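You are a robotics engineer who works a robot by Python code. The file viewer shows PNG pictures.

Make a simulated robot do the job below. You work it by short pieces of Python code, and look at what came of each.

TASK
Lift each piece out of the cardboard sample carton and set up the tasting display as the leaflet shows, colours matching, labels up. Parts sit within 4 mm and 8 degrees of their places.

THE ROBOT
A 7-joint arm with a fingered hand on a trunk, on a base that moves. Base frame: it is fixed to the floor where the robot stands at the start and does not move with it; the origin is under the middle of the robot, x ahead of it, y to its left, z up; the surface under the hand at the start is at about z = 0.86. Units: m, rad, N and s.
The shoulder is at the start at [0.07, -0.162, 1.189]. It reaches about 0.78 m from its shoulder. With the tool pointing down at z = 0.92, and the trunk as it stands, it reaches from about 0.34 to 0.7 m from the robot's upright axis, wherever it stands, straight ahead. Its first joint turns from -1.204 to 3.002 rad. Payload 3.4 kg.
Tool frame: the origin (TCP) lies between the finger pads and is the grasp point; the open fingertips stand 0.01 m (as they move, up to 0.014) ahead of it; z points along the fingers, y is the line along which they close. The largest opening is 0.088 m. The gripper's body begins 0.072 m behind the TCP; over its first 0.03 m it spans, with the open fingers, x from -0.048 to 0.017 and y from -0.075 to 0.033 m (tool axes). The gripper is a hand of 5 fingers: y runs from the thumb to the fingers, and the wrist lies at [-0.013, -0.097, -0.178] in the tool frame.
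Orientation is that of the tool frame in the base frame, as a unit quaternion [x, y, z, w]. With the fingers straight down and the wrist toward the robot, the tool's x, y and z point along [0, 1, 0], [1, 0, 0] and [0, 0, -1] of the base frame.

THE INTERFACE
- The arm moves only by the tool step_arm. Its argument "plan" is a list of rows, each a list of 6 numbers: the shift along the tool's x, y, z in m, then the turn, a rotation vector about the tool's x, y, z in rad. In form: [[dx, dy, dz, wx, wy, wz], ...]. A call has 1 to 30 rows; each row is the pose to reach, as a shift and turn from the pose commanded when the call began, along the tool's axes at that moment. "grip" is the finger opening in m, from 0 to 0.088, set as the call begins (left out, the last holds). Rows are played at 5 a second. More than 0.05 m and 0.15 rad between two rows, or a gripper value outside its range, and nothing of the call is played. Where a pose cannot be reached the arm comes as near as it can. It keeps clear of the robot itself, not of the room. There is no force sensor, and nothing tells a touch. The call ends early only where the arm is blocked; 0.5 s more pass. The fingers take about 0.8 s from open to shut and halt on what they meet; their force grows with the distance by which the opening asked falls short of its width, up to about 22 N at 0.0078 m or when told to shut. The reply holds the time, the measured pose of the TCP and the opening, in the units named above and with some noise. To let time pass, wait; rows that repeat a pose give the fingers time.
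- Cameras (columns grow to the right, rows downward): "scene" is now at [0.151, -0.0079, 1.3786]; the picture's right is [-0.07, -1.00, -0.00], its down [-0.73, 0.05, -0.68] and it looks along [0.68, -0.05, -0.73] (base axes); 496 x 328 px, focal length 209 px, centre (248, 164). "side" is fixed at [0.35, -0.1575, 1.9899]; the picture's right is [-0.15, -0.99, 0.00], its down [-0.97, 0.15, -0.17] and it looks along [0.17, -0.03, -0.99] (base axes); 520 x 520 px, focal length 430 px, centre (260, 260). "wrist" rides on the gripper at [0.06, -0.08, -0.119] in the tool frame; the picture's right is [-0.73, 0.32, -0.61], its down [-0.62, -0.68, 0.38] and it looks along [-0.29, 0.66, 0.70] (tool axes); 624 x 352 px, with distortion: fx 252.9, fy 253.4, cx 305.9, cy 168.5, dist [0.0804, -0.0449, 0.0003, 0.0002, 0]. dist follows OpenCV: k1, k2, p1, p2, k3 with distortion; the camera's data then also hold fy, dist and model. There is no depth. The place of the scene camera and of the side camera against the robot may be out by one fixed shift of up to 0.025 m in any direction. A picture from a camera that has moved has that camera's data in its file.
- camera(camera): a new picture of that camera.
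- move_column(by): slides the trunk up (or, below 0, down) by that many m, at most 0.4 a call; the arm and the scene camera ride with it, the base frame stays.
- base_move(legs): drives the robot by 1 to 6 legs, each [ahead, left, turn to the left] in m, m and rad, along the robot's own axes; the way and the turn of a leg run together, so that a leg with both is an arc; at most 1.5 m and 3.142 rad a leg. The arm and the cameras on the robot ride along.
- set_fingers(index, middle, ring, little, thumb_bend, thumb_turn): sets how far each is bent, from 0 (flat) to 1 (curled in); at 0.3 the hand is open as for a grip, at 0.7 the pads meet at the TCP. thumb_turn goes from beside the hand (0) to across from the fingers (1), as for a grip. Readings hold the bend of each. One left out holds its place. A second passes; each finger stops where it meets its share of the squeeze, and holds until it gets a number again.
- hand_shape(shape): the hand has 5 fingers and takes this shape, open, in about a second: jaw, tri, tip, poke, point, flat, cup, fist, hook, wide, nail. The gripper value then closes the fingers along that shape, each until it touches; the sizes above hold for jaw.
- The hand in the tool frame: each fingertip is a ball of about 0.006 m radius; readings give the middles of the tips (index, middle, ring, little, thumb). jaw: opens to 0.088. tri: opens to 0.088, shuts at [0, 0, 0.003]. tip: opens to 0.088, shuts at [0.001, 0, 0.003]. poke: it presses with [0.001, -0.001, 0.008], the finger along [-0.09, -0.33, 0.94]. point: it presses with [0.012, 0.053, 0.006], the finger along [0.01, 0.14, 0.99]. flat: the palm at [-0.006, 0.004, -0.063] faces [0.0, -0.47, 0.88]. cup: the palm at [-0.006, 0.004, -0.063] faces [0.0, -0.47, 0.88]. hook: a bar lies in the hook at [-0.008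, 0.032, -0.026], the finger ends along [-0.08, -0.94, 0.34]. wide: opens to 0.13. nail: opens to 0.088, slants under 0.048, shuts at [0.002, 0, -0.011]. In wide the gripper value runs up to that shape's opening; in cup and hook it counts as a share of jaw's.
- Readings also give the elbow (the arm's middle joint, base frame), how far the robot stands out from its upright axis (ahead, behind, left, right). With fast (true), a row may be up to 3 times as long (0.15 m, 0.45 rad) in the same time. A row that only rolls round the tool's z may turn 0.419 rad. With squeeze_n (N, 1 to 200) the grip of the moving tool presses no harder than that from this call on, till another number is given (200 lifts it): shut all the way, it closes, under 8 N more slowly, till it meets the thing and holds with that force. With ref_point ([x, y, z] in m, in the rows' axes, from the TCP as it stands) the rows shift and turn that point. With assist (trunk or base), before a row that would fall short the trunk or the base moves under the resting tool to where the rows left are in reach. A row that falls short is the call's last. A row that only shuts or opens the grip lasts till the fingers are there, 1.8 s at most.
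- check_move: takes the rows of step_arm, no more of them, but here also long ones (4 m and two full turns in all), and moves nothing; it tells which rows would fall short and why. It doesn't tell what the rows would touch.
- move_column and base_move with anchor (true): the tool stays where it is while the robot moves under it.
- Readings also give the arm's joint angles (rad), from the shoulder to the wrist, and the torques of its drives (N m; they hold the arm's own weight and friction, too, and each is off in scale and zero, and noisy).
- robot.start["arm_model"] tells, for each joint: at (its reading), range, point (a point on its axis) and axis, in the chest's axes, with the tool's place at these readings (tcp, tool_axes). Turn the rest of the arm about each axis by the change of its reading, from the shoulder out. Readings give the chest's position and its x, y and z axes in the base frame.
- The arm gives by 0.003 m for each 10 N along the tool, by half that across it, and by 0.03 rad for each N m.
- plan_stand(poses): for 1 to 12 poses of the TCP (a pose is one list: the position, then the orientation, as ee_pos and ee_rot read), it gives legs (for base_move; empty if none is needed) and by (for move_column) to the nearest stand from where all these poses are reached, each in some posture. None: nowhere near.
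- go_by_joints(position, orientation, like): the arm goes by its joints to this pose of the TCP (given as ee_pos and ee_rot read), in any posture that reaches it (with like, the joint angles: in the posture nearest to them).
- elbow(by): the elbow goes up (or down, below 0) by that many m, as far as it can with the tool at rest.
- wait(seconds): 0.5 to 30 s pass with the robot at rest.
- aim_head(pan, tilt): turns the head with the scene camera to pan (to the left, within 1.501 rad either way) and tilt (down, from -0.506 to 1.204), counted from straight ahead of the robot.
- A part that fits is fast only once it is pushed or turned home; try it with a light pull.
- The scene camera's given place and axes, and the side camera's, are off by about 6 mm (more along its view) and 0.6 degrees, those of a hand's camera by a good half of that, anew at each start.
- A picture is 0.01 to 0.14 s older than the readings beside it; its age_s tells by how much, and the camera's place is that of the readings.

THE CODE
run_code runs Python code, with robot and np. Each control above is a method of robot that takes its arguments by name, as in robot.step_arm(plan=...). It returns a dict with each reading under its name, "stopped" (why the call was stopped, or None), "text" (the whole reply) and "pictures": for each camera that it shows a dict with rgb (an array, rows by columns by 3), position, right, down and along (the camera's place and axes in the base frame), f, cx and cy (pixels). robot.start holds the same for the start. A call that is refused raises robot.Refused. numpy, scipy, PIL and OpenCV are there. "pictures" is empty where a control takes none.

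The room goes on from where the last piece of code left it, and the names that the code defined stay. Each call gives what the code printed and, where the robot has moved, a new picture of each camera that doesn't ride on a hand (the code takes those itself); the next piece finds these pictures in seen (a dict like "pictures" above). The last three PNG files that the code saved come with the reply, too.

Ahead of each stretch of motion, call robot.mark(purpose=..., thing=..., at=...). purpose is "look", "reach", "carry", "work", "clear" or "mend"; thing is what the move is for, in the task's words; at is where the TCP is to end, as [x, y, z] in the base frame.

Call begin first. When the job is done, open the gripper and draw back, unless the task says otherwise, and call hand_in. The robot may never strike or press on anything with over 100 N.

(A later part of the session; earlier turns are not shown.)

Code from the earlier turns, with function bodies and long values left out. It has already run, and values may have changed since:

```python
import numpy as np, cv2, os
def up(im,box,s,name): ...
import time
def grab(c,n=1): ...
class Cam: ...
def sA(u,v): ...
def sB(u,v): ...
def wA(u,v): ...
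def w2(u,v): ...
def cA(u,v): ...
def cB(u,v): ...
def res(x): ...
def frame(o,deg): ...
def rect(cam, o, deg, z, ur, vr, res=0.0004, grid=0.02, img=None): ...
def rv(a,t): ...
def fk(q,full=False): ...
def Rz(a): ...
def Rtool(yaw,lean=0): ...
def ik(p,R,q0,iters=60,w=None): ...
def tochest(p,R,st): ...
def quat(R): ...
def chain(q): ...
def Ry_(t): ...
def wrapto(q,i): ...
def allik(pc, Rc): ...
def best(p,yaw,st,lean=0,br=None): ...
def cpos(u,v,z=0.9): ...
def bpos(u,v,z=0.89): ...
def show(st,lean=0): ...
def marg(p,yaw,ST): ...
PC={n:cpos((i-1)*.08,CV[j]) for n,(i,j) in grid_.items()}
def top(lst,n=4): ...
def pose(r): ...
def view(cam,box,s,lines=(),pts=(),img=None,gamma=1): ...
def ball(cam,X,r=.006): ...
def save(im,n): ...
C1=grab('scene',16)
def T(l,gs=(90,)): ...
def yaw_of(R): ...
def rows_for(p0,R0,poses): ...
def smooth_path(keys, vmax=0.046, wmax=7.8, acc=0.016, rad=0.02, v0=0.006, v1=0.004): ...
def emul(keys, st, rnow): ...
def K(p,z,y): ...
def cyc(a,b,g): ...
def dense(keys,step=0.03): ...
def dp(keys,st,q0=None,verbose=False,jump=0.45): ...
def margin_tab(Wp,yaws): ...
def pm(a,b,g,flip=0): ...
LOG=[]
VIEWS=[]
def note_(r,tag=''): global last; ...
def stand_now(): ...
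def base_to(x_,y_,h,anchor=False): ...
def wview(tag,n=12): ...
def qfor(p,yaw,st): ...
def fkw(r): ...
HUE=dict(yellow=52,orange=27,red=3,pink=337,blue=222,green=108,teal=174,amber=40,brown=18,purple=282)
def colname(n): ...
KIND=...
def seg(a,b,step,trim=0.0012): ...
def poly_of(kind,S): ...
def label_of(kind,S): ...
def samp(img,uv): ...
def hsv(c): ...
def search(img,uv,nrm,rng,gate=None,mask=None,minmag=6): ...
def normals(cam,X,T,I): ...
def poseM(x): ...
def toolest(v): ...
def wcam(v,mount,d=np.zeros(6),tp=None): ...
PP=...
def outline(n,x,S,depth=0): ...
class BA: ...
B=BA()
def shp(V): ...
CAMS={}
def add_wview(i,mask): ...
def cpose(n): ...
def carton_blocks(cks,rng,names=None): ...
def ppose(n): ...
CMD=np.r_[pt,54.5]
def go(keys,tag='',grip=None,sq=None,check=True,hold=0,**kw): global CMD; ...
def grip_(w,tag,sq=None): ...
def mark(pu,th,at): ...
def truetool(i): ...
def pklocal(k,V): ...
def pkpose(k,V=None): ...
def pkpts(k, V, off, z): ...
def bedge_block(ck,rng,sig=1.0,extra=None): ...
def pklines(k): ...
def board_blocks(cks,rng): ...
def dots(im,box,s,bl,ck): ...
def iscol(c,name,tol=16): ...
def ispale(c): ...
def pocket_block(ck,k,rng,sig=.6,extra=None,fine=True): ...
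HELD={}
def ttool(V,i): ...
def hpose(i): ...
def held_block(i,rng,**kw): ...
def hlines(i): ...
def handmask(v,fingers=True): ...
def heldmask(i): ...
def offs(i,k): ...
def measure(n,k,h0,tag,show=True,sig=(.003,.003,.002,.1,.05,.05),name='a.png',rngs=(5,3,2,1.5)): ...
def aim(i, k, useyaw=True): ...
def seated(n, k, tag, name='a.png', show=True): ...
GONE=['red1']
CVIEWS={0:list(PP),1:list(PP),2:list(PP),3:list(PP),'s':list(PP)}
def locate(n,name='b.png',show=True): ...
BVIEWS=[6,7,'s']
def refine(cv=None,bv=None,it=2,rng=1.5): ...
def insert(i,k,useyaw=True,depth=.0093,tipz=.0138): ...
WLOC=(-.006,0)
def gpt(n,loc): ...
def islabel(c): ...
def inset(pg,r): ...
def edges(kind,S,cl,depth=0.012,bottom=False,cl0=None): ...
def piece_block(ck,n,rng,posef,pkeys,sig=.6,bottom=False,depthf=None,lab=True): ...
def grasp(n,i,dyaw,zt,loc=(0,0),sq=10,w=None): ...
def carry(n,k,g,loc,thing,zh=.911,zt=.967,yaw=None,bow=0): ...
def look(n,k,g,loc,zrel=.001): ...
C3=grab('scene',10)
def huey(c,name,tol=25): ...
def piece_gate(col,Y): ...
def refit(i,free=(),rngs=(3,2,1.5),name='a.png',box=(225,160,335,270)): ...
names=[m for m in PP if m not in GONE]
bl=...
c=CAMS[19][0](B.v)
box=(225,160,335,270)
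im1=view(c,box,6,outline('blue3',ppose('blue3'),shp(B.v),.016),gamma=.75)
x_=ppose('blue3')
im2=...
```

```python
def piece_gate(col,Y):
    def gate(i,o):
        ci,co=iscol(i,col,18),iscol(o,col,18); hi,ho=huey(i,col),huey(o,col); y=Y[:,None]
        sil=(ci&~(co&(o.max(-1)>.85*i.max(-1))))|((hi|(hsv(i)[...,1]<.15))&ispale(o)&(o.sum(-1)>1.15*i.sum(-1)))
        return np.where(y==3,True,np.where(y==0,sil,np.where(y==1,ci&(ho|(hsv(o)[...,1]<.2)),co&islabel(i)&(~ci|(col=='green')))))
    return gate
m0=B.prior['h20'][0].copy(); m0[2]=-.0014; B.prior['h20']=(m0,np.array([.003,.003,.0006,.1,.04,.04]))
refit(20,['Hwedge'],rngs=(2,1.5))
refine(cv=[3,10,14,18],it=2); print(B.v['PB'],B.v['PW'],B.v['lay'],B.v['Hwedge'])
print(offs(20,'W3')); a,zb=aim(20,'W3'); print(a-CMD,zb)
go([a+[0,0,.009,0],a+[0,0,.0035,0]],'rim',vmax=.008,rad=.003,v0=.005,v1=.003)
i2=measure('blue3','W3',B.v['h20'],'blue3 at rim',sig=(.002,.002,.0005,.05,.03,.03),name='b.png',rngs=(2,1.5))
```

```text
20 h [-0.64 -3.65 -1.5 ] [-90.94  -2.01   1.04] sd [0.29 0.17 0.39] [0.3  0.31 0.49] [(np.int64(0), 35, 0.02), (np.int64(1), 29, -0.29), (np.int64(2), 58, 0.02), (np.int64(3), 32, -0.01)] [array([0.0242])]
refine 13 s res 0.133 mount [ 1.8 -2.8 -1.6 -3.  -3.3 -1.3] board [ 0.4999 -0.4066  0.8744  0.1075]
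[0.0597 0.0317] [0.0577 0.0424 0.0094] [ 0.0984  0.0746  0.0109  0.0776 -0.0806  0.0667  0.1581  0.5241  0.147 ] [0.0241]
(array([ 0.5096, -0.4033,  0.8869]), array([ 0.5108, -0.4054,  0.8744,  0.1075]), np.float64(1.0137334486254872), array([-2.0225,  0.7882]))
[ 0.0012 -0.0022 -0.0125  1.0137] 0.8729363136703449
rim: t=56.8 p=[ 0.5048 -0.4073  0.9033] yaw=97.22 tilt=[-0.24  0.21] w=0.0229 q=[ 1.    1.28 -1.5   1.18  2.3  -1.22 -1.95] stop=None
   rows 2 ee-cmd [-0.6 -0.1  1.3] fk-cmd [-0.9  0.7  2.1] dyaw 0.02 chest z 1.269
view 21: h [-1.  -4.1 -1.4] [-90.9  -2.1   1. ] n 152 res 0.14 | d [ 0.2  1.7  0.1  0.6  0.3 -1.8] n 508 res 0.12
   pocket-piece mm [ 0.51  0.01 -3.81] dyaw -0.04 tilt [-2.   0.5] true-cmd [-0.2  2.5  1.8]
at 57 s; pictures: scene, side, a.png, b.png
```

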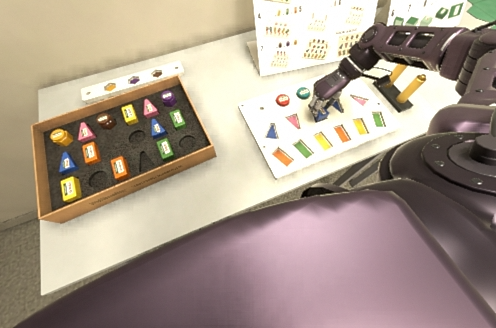

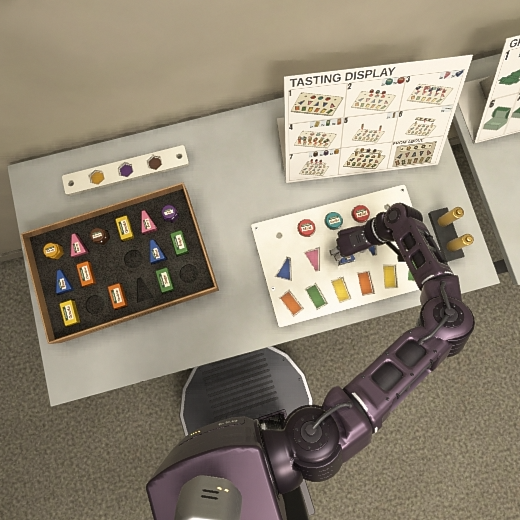

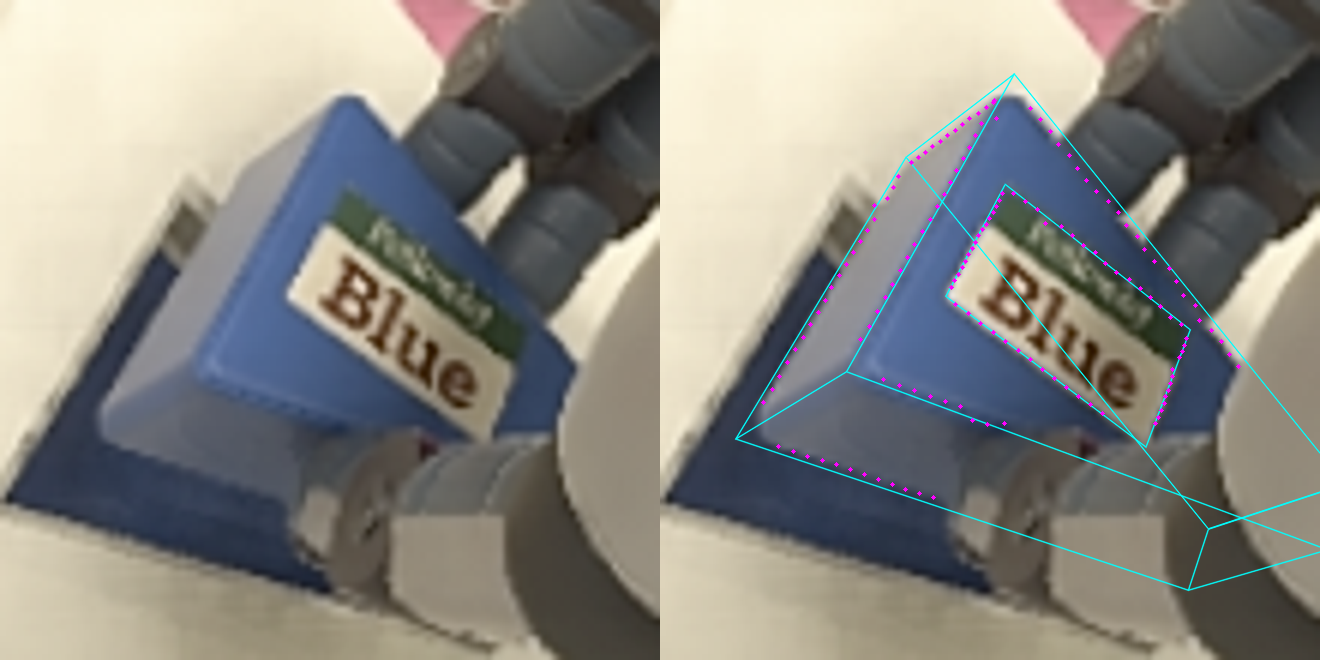

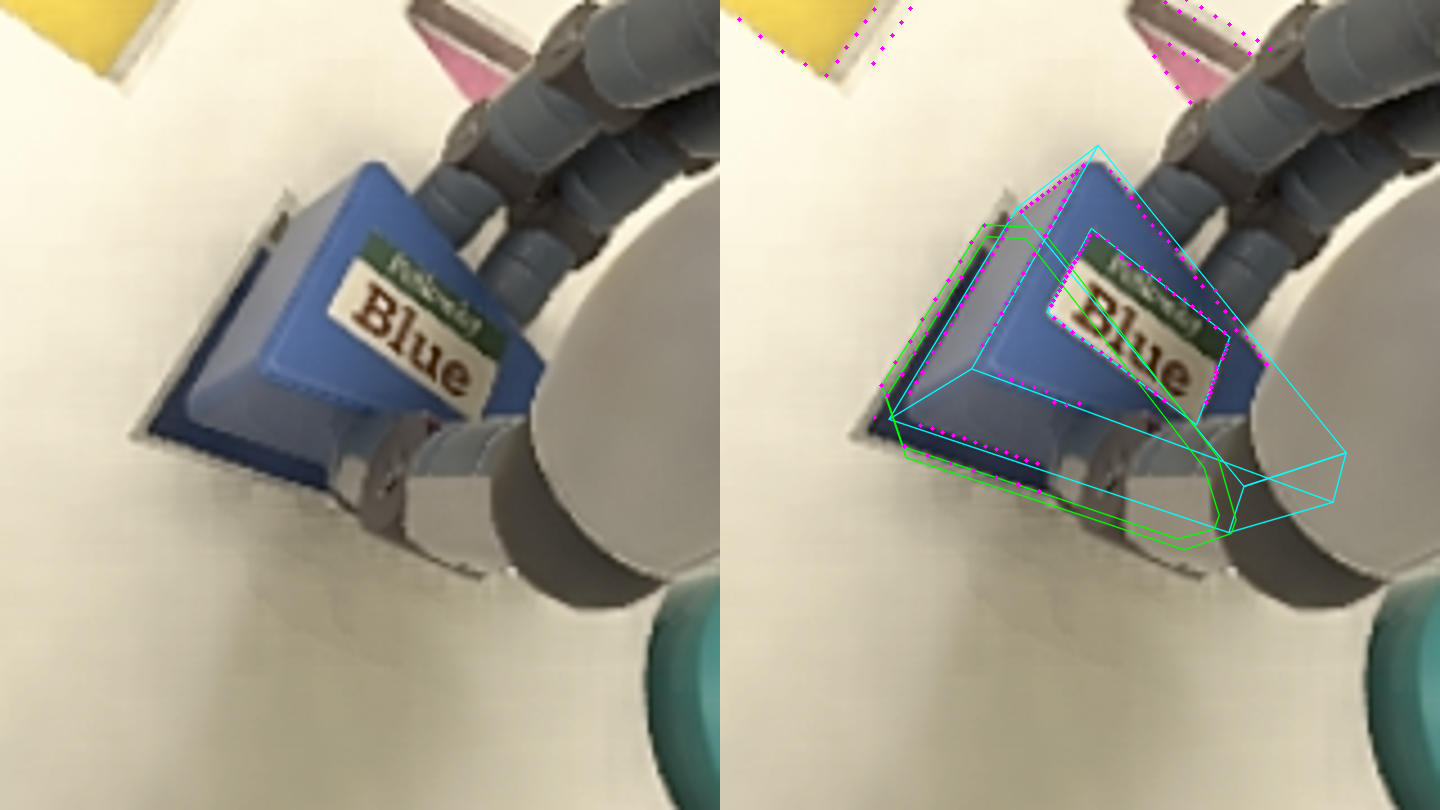

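```python
insert(i2,'W3',depth=.0085)
mark('clear','blue wedge',CMD[:3]); grip_(.042,'open'); seated('blue3','W3','blue3 seated')
def cyc(n,k,g,loc,y1=None):
    g_,y0=gpt(n,loc) if n in PP else (PC[n][:2],9.5); y0+=g; t=pkpose(k); p1=t[:2]+(Rz(t[3])@[loc[0],loc[1],0])[:2]
    if y1 is None: y1=np.degrees(t[3])+g-(360 if k in('W2','W4') else 0)
    m=(g_+p1)/2
    return [K(g_,.962,y0),K(g_,.904,y0),K(g_,.967,y0),K(m,.967,(y0+y1)/2),K(p1,.957,y1),K(p1,.889,y1),K(p1,.962,y1)]
def test(keys,st=None):
    keys=[list(CMD+[0,0,.07,0])]*(st is None)+keys
    if st is None: t=robot.check_move(plan=rows_for(CMD[:3],Rtool(CMD[3]),[(np.array(k[:3]),Rtool(k[3])) for k in keys]))['text']
    else: t=emul(keys,st,last)['text']
    return t.split('\n')[0][:230]
for n,k in (('blue2','W1'),('blue2','W4'),('blue1','W1'),('blue1','W4'),('pink1','W2'),('pink2','W2'),('pink2','W5')):
    print(n,k,test(cyc(n,k,90,WLOC)))
```

```text
in: t=57.6 p=[ 0.5072 -0.4075  0.8912] yaw=97.11 tilt=[-0.13  0.22] w=0.0246 q=[ 0.97  1.25 -1.5   1.14  2.31 -1.22 -1.98] stop=None
   rows 2 ee-cmd [ 1.3 -0.3  1.6] fk-cmd [-0.6  0.2  2.3] dyaw 0.03 chest z 1.269
   dtorque [-0.12 -0.23 -0.21 -0.04  0.08 -0.09 -0.03] planned depth 8.5
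view 22: h [-1.3 -4.3 -1.1] [-91.   -0.6   0.7] n 138 res 0.2 | d [-0.1  1.4  0.3  0.3  0.5 -1.3] n 470 res 0.12
   pocket-piece mm [-0.02  0.92  7.81] dyaw 0.19 tilt [-0.6  0.5] true-cmd [0.2 1.7 2.2]
open: t=58.9 p=[ 0.5071 -0.4075  0.8914] yaw=97.11 tilt=[-0.12  0.11] w=0.0419 q=[ 0.98  1.25 -1.5   1.14  2.31 -1.22 -1.98] stop=None
   tips [[7.1, 26.4, 3.5], [-6.9, 27.2, 2.9], [-0.1, -28.1, 2.3]] [0.52, 0.51, 0.96, 0.97, 0.5, 1.0]
   seated blue3 in W3: top-pocket mm [-0.99 -1.3  14.66] dyaw -0.18 tilt [-0.4  1.1] n 135
blue2 W1 every row is in reach
blue2 W4 would fall short: row 6, 7, 8 (row 6: joint 3, 6 at its end (1 is at the shoulder); short by 0.14 m and 2.339 rad; another posture of the arm reaches the last pose; with assist the robot looks for a place from which the rows are i
blue1 W1 would fall short: row 2, 3, 4 (row 2: the arm would meet the robot's body; short by 0.053 m and 0.0 rad; another posture of the arm reaches the last pose; with assist the robot looks for a place from which the rows are in reach)
blue1 W4 would fall short: row 2, 3, 4, 5, 6, 7, 8 (row 2: the arm would meet the robot's body; short by 0.053 m and 0.0 rad; another posture of the arm reaches the last pose; with assist the robot looks for a place from which the rows are
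pink1 W2 would fall short: row 2, 3, 4, 5, 6, 7, 8 (row 2: the arm is stretched; short by 0.104 m and 0.017 rad; another posture of the arm reaches the last pose; with assist the robot looks for a place from which the rows are in reach)
pink2 W2 would fall short: row 2, 3, 4, 6, 7, 8 (row 2: the arm is stretched; short by 0.015 m and 0.0 rad; another posture of the arm reaches the last pose; with assist the robot looks for a place from which the rows are in reach)
pink2 W5 would fall short: row 2, 3, 4, 6, 7, 8 (row 2: the arm is stretched; short by 0.015 m and 0.0 rad; no clear posture reaches the last pose from here; it does with the base 0.071 m ahead and -0.071 to the left; it does with the tool
at 59 s; pictures: scene, side, a.png
```

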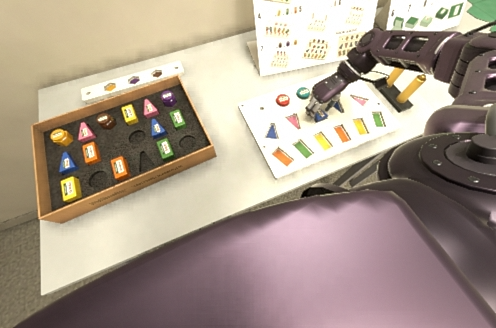

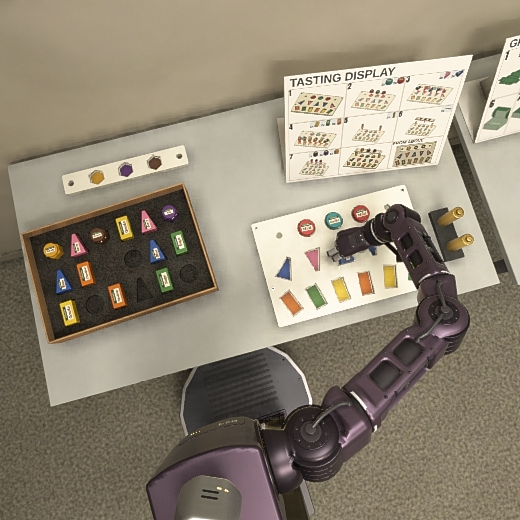

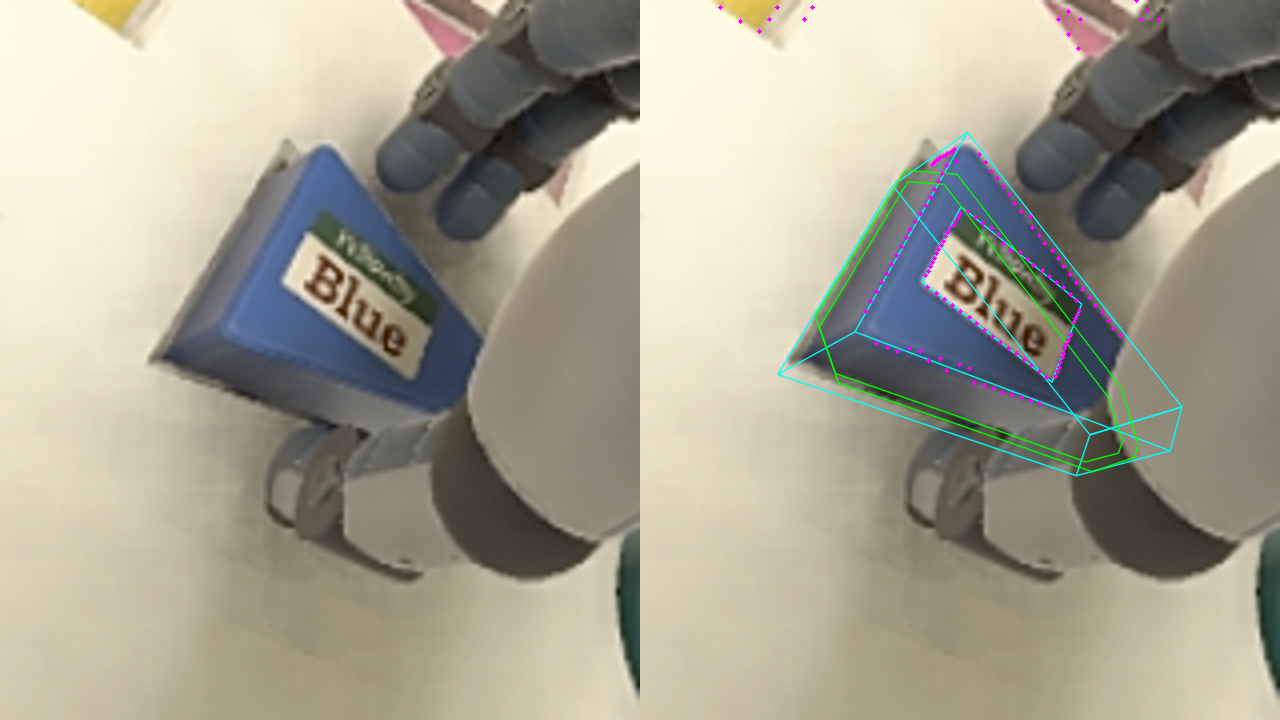

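```python
def grasp(n,i,dyaw,zt,loc=(0,0),sq=10,w=None):
    global ZREL
    x_=ppose(n); tp,tR=ttool(B.v,i); off=tp-VIEWS[i]['cmd'][:3]; yo=(yaw_of(tR)-VIEWS[i]['cmd'][3]+180)%360-180
    off[2]=OFFZ+.5*(off[2]-OFFZ)
    yaw=np.degrees(x_[3])+dyaw-yo if KIND[colname(n)]!='round' else CMD[3]
    t=np.r_[x_[:2]+(Rz(x_[3])@[loc[0],loc[1],0])[:2],zt]-off
    go([np.r_[t+[0,0,min(.018,(CMD[2]-t[2])*.65)],yaw],np.r_[t,yaw]],'down',vmax=.012 if w is None else .009,rad=.005,grip=w)
    print('   dtorque',np.round(np.array(last['joint torques'])-LOG[-2][1]['joint torques'],2))
    grip_(0,'shut',sq)
    v=wview(n+' gripped'); j=len(VIEWS)-1; v['cmd']=CMD.copy(); add_wview(j,handmask(v)); names=[m for m in PP if m not in GONE and m!=n]
    B.prior['d%d'%j]=(np.zeros(6),np.array([.001]*3+[.0015]*3))
    for rng in (3,1.5):
        bl=carton_blocks([j],rng,names) if names else []
        for it in range(2): B.step(bl,['d%d'%j])
    ZREL=x_[2]-ttool(B.v,j)[0][2]; print('   gripped: true',ttool(B.v,j)[0],'true-cmd',np.round((ttool(B.v,j)[0]-CMD[:3])*1e3,1),'zrel',round(ZREL*1e3,1),'sd',np.round(B.sd['d%d'%j][2]*1e3,2))
    return j
OFFZ=.0012
def look(n,k,g,loc):
    h=-(Rz(np.radians(-g))@[loc[0],loc[1],0]); h[2]=ZREL
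    i=measure(n,k,np.r_[h,np.radians(-g),0,0],n+' over '+k,sig=(.003,.003,.0006,.1,.04,.04)); BVIEWS.append(i); print('   tips',np.round(np.array(last['fingertips'])[[0,1,4]]*1e3,1).tolist()); return i
def reach(n,g,loc,thing,z=.927,zt=.962,**kw):
    g_,y_=gpt(n,loc); mark('reach',thing,[g_[0],g_[1],.904])
    go([[CMD[0],CMD[1],zt,CMD[3]],[g_[0],g_[1],zt,y_+g],[g_[0],g_[1],z,y_+g]],'hover',rad=.02,**kw)
    return locate(n)[0]
i=reach('blue2',90,WLOC,'blue wedge')
grasp('blue2',i,90,.9038,WLOC)
assert .018<last['gripper_width']<.03
i=carry('blue2','W1',90,(-.004,0),'blue wedge',zh=.906)
```

```text
hover: t=63.2 p=[0.5786 0.0728 0.9263] yaw=99.18 tilt=[0. 0.] w=0.0425 q=[ 1.25  0.27 -1.6   1.12  1.87 -0.88 -0.94] stop=None
   rows 16 ee-cmd [-1.8 -1.4 -0.7] fk-cmd [-0.8 -1.2  0.7] dyaw -0.37 chest z 1.27
view 24: blue2 [0.5863 0.0754 0.9052] 9.9 d [-0.8  1.9 -0.4  2.   0.2 -0.6] true-cmd [-2.   1.1 -0.4] n [('pink2', 33), ('blue1', 77), ('orange2', 89), ('blue2', 131), ('green2', 47), ('yellow1', 75), ('orange1', 92), ('green1', 185)] res 0.14
down: t=64.3 p=[0.5819 0.0736 0.9035] yaw=100.21 tilt=[-0.03  0.34] w=0.0425 q=[ 1.2   0.24 -1.58  1.02  1.88 -0.89 -1.04] stop=None
   rows 3 ee-cmd [-0.6  0.3  0.1] fk-cmd [-0.2 -0.6  0.3] dyaw -0.13 chest z 1.27
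   dtorque [-0.58 -0.17 -0.49 -0.01 -0.06  0.   -0.03]
shut: t=66.0 p=[0.5819 0.0733 0.9032] yaw=100.21 tilt=[-0.03  0.34] w=0.0245 q=[ 1.2   0.24 -1.58  1.02  1.88 -0.89 -1.04] stop=None
   tips [[7.3, 18.8, 2.2], [-7.2, 15.5, 3.4], [0.5, -17.8, 1.5]] [0.58, 0.62, 0.98, 1.0, 0.59, 1.0]
   gripped: true [0.5812 0.0742 0.9033] true-cmd [-1.2  1.  -0.1] zrel 1.9 sd 0.08
carry: t=69.7 p=[ 0.4914 -0.2499  0.9045] yaw=66.10 tilt=[0.16 0.2 ] w=0.0242 q=[ 1.11  1.32 -1.73  1.9   1.68 -0.47 -0.66] stop=None
   rows 13 ee-cmd [ 0.9 -0.4 -1.5] fk-cmd [-0.3 -0.7 -3. ] dyaw -0.03 chest z 1.2694
view 26: h [-1.4 -4.4  1.7] [-91.    0.    0.8] n 147 res 0.14 | d [ 0.7  0.5  0.7 -0.5 -0.9  0.1] n 219 res 0.11
   pocket-piece mm [-0.79  1.67 -7.8 ] dyaw 1.02 tilt [0.2 0.6] true-cmd [ 1.1  0.  -1.4]
   tips [[7.3, 18.8, 2.2], [-7.2, 15.5, 3.4], [0.5, -17.8, 1.5]]
at 70 s; pictures: scene, side, b.png, a.png
```

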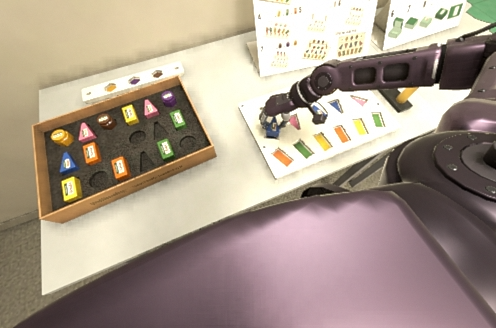

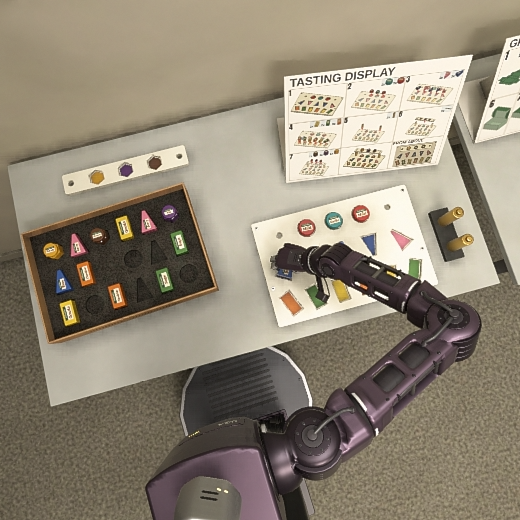

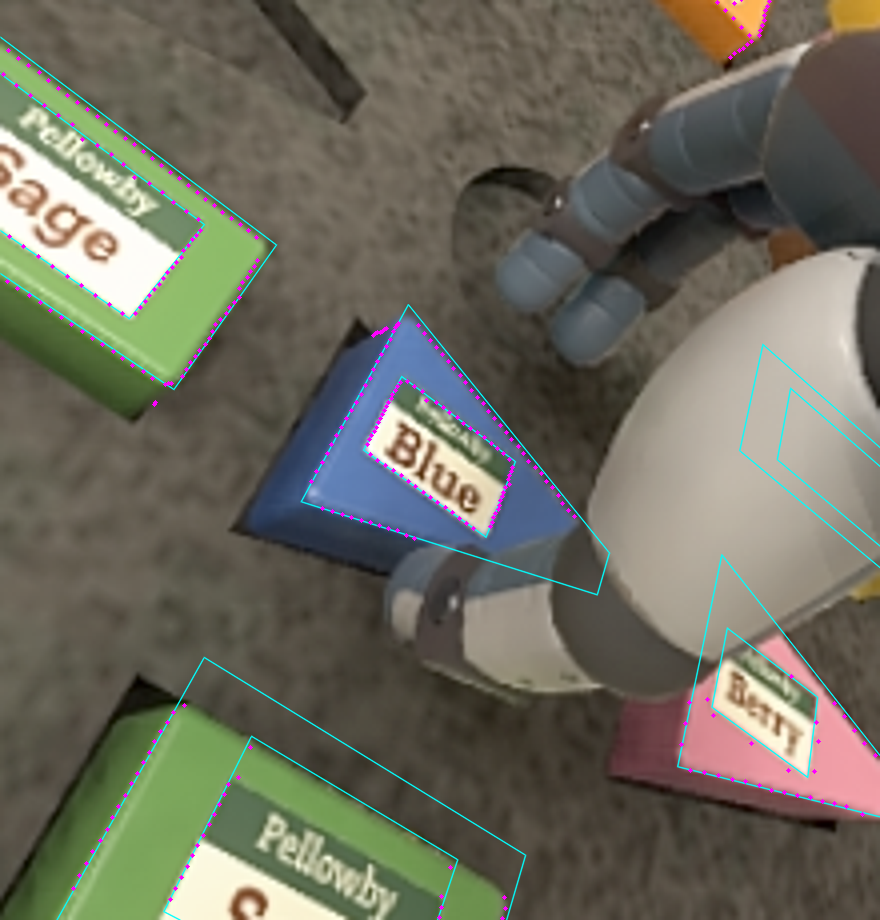

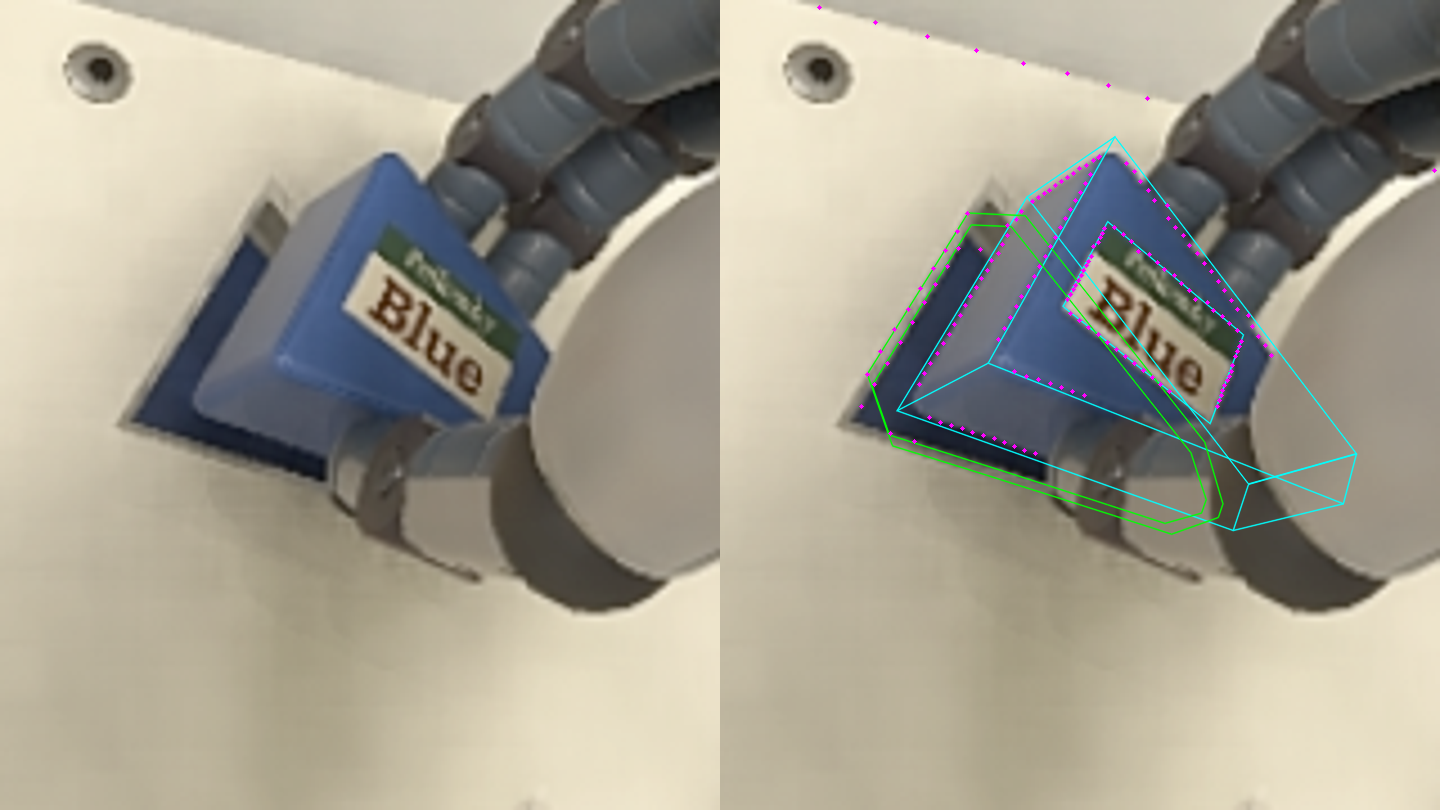

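```python
insert(i,'W1',depth=.0088)
mark('clear','blue wedge',CMD[:3]); grip_(.040,'open'); seated('blue2','W1','blue2 seated')
for rng in (8,4,2):
    bl=carton_blocks([24],rng,['green2'])+carton_blocks(['s',1,14],2,['green2'])
    for it in range(2): B.step(bl,['green2'],c=rng/2)
print(ppose('green2'))
C3=grab('scene',12); S3=grab('side',12)
cc3=Cam(C3).moved(B.v['scene']); p,R=pose(last); tips=p+np.array(last['fingertips'])@R.T
save(view(cc3,(235,75,325,155),10,[ball(cc3,t) for t in tips[[0,1,4]]],gamma=.8),'b.png')
ims=[]
for n,u,v in (('amber',.08,.151),('brown',.08,.0302),('purple',.08,-.151)):
    o=cpos(u,v)[:2]+[.002,-.001]; ims.append(np.concatenate([rect(CAMS[j][0](B.v),o,9.5,.922,(-.045,.035),(-.04,.04),res=.00025,grid=.01) for j in ('s',0,1,2)],1))
save(np.concatenate(ims,0),'c.png')
```

```text
in: t=70.7 p=[ 0.4901 -0.2488  0.8886] yaw=66.82 tilt=[0.07 0.34] w=0.0242 q=[ 1.08  1.3  -1.73  1.86  1.7  -0.44 -0.72] stop=None
   rows 3 ee-cmd [ 0.5 -1.  -0.9] fk-cmd [-1.1 -0.7 -1.7] dyaw -0.28 chest z 1.2694
   dtorque [-0.1   0.92 -0.28  0.26 -0.04  0.09  0.  ] planned depth 8.7
view 27: h [-2.9 -3.6  3.3] [-90.9   1.6   1.6] n 140 res 0.21 | d [ 0.3  0.4  0.8 -0.7 -1.2 -0.2] n 190 res 0.14
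   pocket-piece mm [2.94 1.33 6.1 ] dyaw 0.21 tilt [1.9 0.7] true-cmd [ 0.2 -0.2 -0.4]
open: t=72.0 p=[ 0.4897 -0.2487  0.8883] yaw=66.93 tilt=[0.05 0.22] w=0.04 q=[ 1.07  1.3  -1.73  1.86  1.7  -0.44 -0.72] stop=None
   tips [[7.1, 26.0, 2.9], [-7.4, 26.5, 3.0], [0.1, -27.3, 3.1]] [0.52, 0.52, 0.96, 0.97, 0.52, 1.0]
   seated blue2 in W1: top-pocket mm [-1.04 -0.26 14.09] dyaw 0.75 tilt [0.4 1. ] n 133
[0.5968 0.0121 0.9051 0.1704]
at 72 s; pictures: scene, side, a.png, b.png, c.png
```

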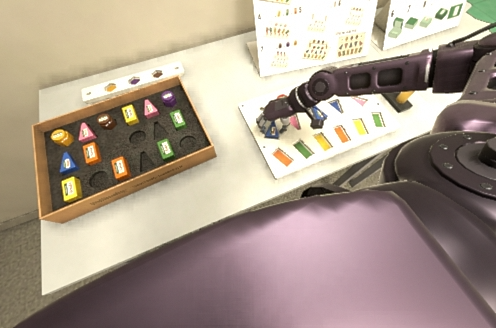

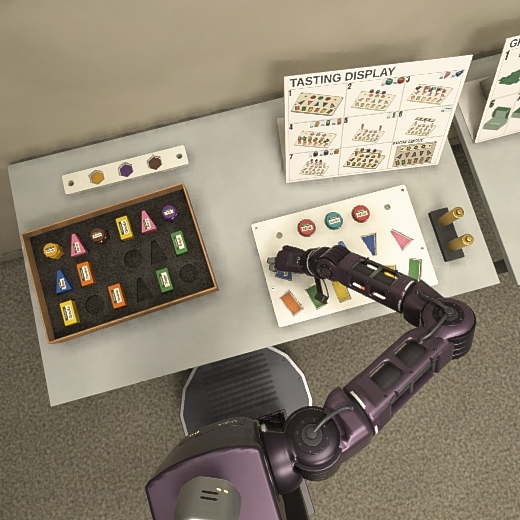

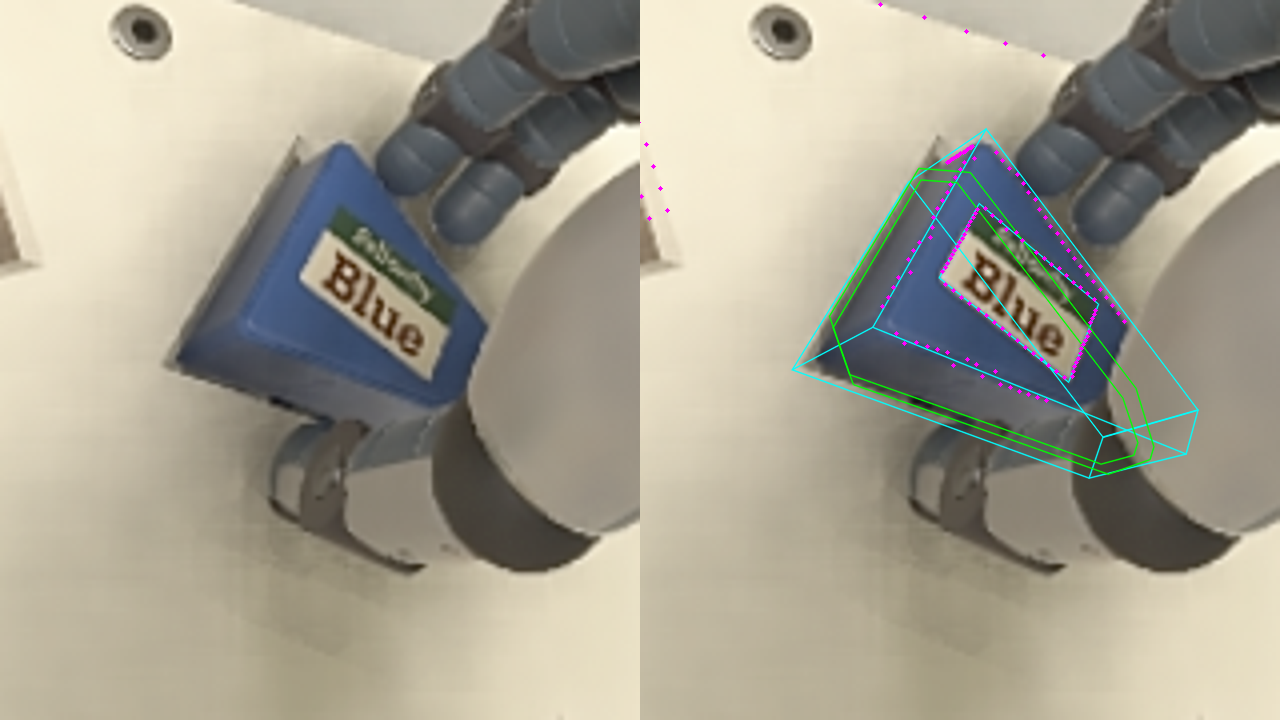

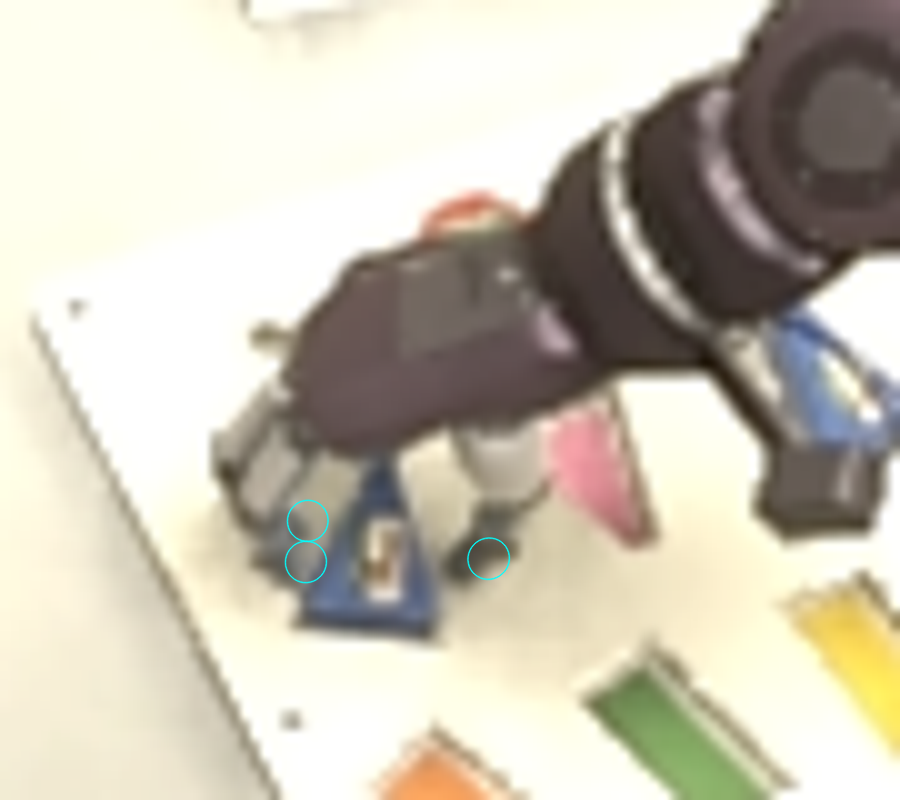

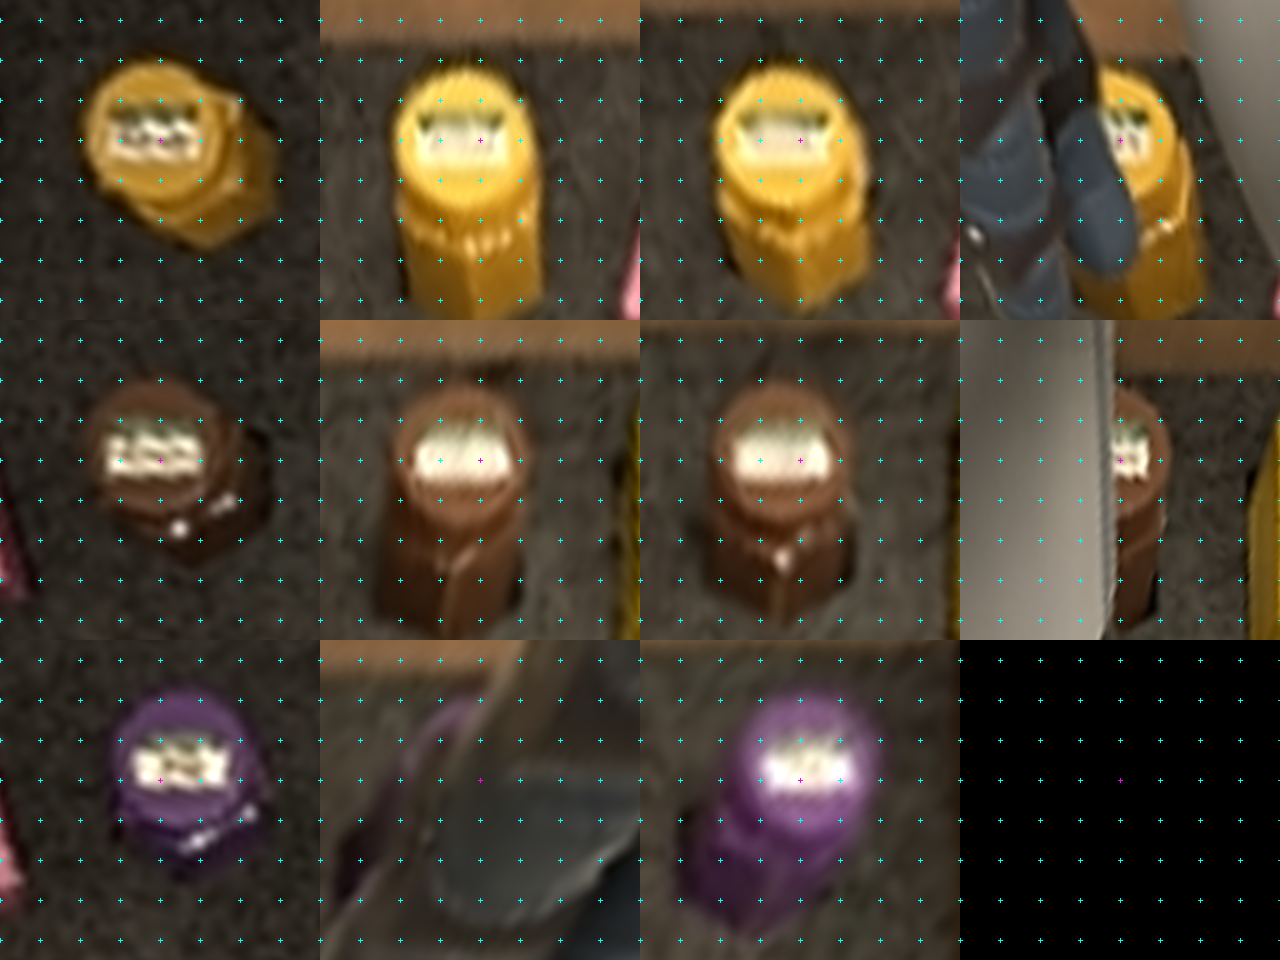

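```python
def pm2(n,k,g,loc,ST,part='both'):
    ks=cyc(n,k,g,loc); m=np.full(len(ST),9.)
    use=dict(both=range(7),pick=(1,2),place=(4,5))[part]
    for j in use:
        k_=ks[j]
        if j==3: mm=np.max([marg(np.array(k_[:3])+[dx,0,0],k_[3],ST) for dx in (0,.04,.08)],0)+.05
        else: mm=marg(k_[:3],k_[3],ST)+(0 if j in(1,5) else .06)
        m=np.minimum(m,mm)
    return m
ST=np.array([(x_,y_,h,z) for x_ in np.arange(-0.08,.181,.02) for y_ in np.arange(-.45,.41,.025) for h in np.arange(-.4,1.01,.1) for z in (1.12,1.17,1.22,1.27,1.32,1.37)])
ST=ST[ST[:,0]+0.105*ST[:,1]<0.125]
def cands(items,n=8,z=None,check=True):
    m=np.min([pm2(a,b,g,loc,ST,part) for a,b,g,loc,part in items],0)
    if z: m=np.where(np.abs(ST[:,3]-z)<.01,m,-9)
    for k in np.argsort(-m)[:n]:
        res=[]
        if check:
            for a,b,g,loc,part in items:
                ks=cyc(a,b,g,loc); ks=dict(both=ks,pick=ks[:3],place=ks[3:])[part]; t=test(ks,ST[k]); res.append('ok' if t.startswith('every') else t[18:85])
        print('  ',np.round(ST[k],3),round(m[k],2),res)
t0=time.time()
print('b1 W4 + p1 W2'); cands([('blue1','W4',90,WLOC,'both'),('pink1','W2',90,WLOC,'both')],6)
print('same z'); cands([('blue1','W4',90,WLOC,'both'),('pink1','W2',90,WLOC,'both')],3,1.27)
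print('b1 W4'); cands([('blue1','W4',90,WLOC,'both')],4,1.27)
print('p1 W2'); cands([('pink1','W2',90,WLOC,'both')],4,1.27)
print('b1 W4 + p1 pick'); cands([('blue1','W4',90,WLOC,'both'),('pink1','W2',90,WLOC,'pick')],4,1.27)
print('p1 W2 + p2 pick'); cands([('pink1','W2',90,WLOC,'both'),('pink2','W2',90,WLOC,'pick')],4,1.27)
print(time.time()-t0)
```

```text
b1 W4 + p1 W2
   [0.    0.075 0.6   1.17 ] 0.18 ['ok', 'ok']
   [0.02  0.075 0.6   1.22 ] 0.18 ['ok', 'ok']
   [0.   0.1  0.6  1.17] 0.18 ['ok', 'ok']
   [0.04  0.125 0.5   1.17 ] 0.17 ['ok', 'ok']
   [0.04 0.1  0.5  1.17] 0.17 ['ok', 'ok']
   [0.02  0.125 0.5   1.17 ] 0.17 ['ok', 'ok']
same z
   [ 0.1   0.15 -0.    1.27] 0.14 ['ok', 'ok']
   [0.08 0.15 0.1  1.27] 0.13 ['ok', 'ok']
   [0.1  0.1  0.5  1.27] 0.12 ['ok', 'ok']
b1 W4
   [ 0.08   0.125 -0.     1.27 ] 0.35 ['ok']
   [ 0.1    0.125 -0.     1.27 ] 0.32 ['ok']
   [ 0.1   0.15 -0.    1.27] 0.3 ['ok']
   [0.06 0.1  0.1  1.27] 0.3 ['ok']
p1 W2
   [ 0.08  0.3  -0.    1.27] 0.28 ['ok']
   [0.08 0.3  0.1  1.27] 0.27 ['ok']
   [ 0.08   0.275 -0.     1.27 ] 0.26 ['ok']
   [ 0.1    0.225 -0.     1.27 ] 0.24 ['ok']
b1 W4 + p1 pick
   [0.1  0.15 0.1  1.27] 0.27 ['ok', 'ok']
   [0.1   0.125 0.1   1.27 ] 0.23 ['ok', 'ok']
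   [0.1  0.   0.5  1.27] 0.23 ['row 4, 5 (row 4: joint 4 at its end (1 is at the shoulder); short b', 'ok']
   [0.08 0.15 0.2  1.27] 0.21 ['ok', 'ok']
p1 W2 + p2 pick
   [0.08 0.2  0.5  1.27] 0.22 ['ok', 'ok']
   [0.06 0.15 0.6  1.27] 0.21 ['ok', 'ok']
   [0.08 0.1  0.5  1.27] 0.21 ['ok', 'ok']
   [0.04  0.175 0.6   1.27 ] 0.2 ['ok', 'ok']
16.373243808746338
at 72 s; pictures: scene, side
```

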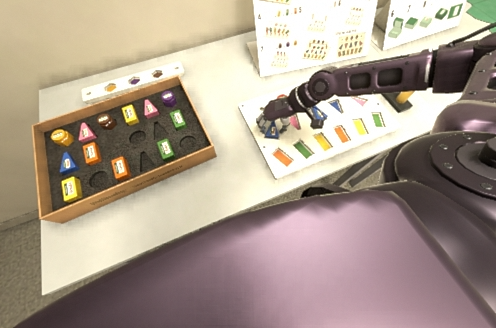

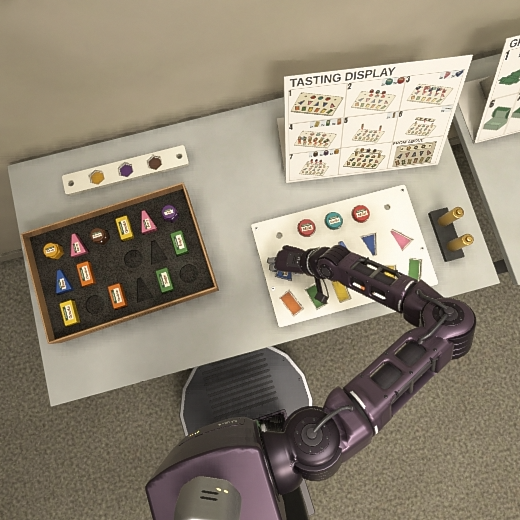

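```python
c=CAMS[0][0](B.v); save(view(c,(20,235,110,300),10,gamma=.7),'a.png')
print(c.onz(np.array([[128/2,555/2],[100/2,545/2],[138/2,540/2]]),0))
c1=Cam(C1).moved(B.v['scene']); print(c1.onz(np.array([[800/2.5,420/2.5]]),0))
cs_=CAMS['s'][0](B.v); print(cs_.onz(np.array([[50,405.5],[498.5,284],[8.5,165.5]]),.860))
def floorring(st,r=.261): t=np.linspace(0,2*np.pi,60); return np.stack([st[0]+r*np.cos(t),st[1]+r*np.sin(t),0*t],1)
cc0=CAMS['c'][0](B.v); save(view(cc0,(20,260,260,328),5,gamma=.7),'b.png')
save(view(c1,(0,200,200,310),6,gamma=.7),'c.png')
```

```text
[[0.2885 0.3234 0.    ]
 [0.2826 0.368  0.    ]
 [0.3141 0.3288 0.    ]]
[[ 0.4141 -0.7194  0.    ]]
[[ 0.2444  0.3868  0.86  ]
 [ 0.368  -0.794   0.86  ]
 [ 0.8928  0.4512  0.86  ]]
at 72 s; pictures: a.png, b.png, c.png
```

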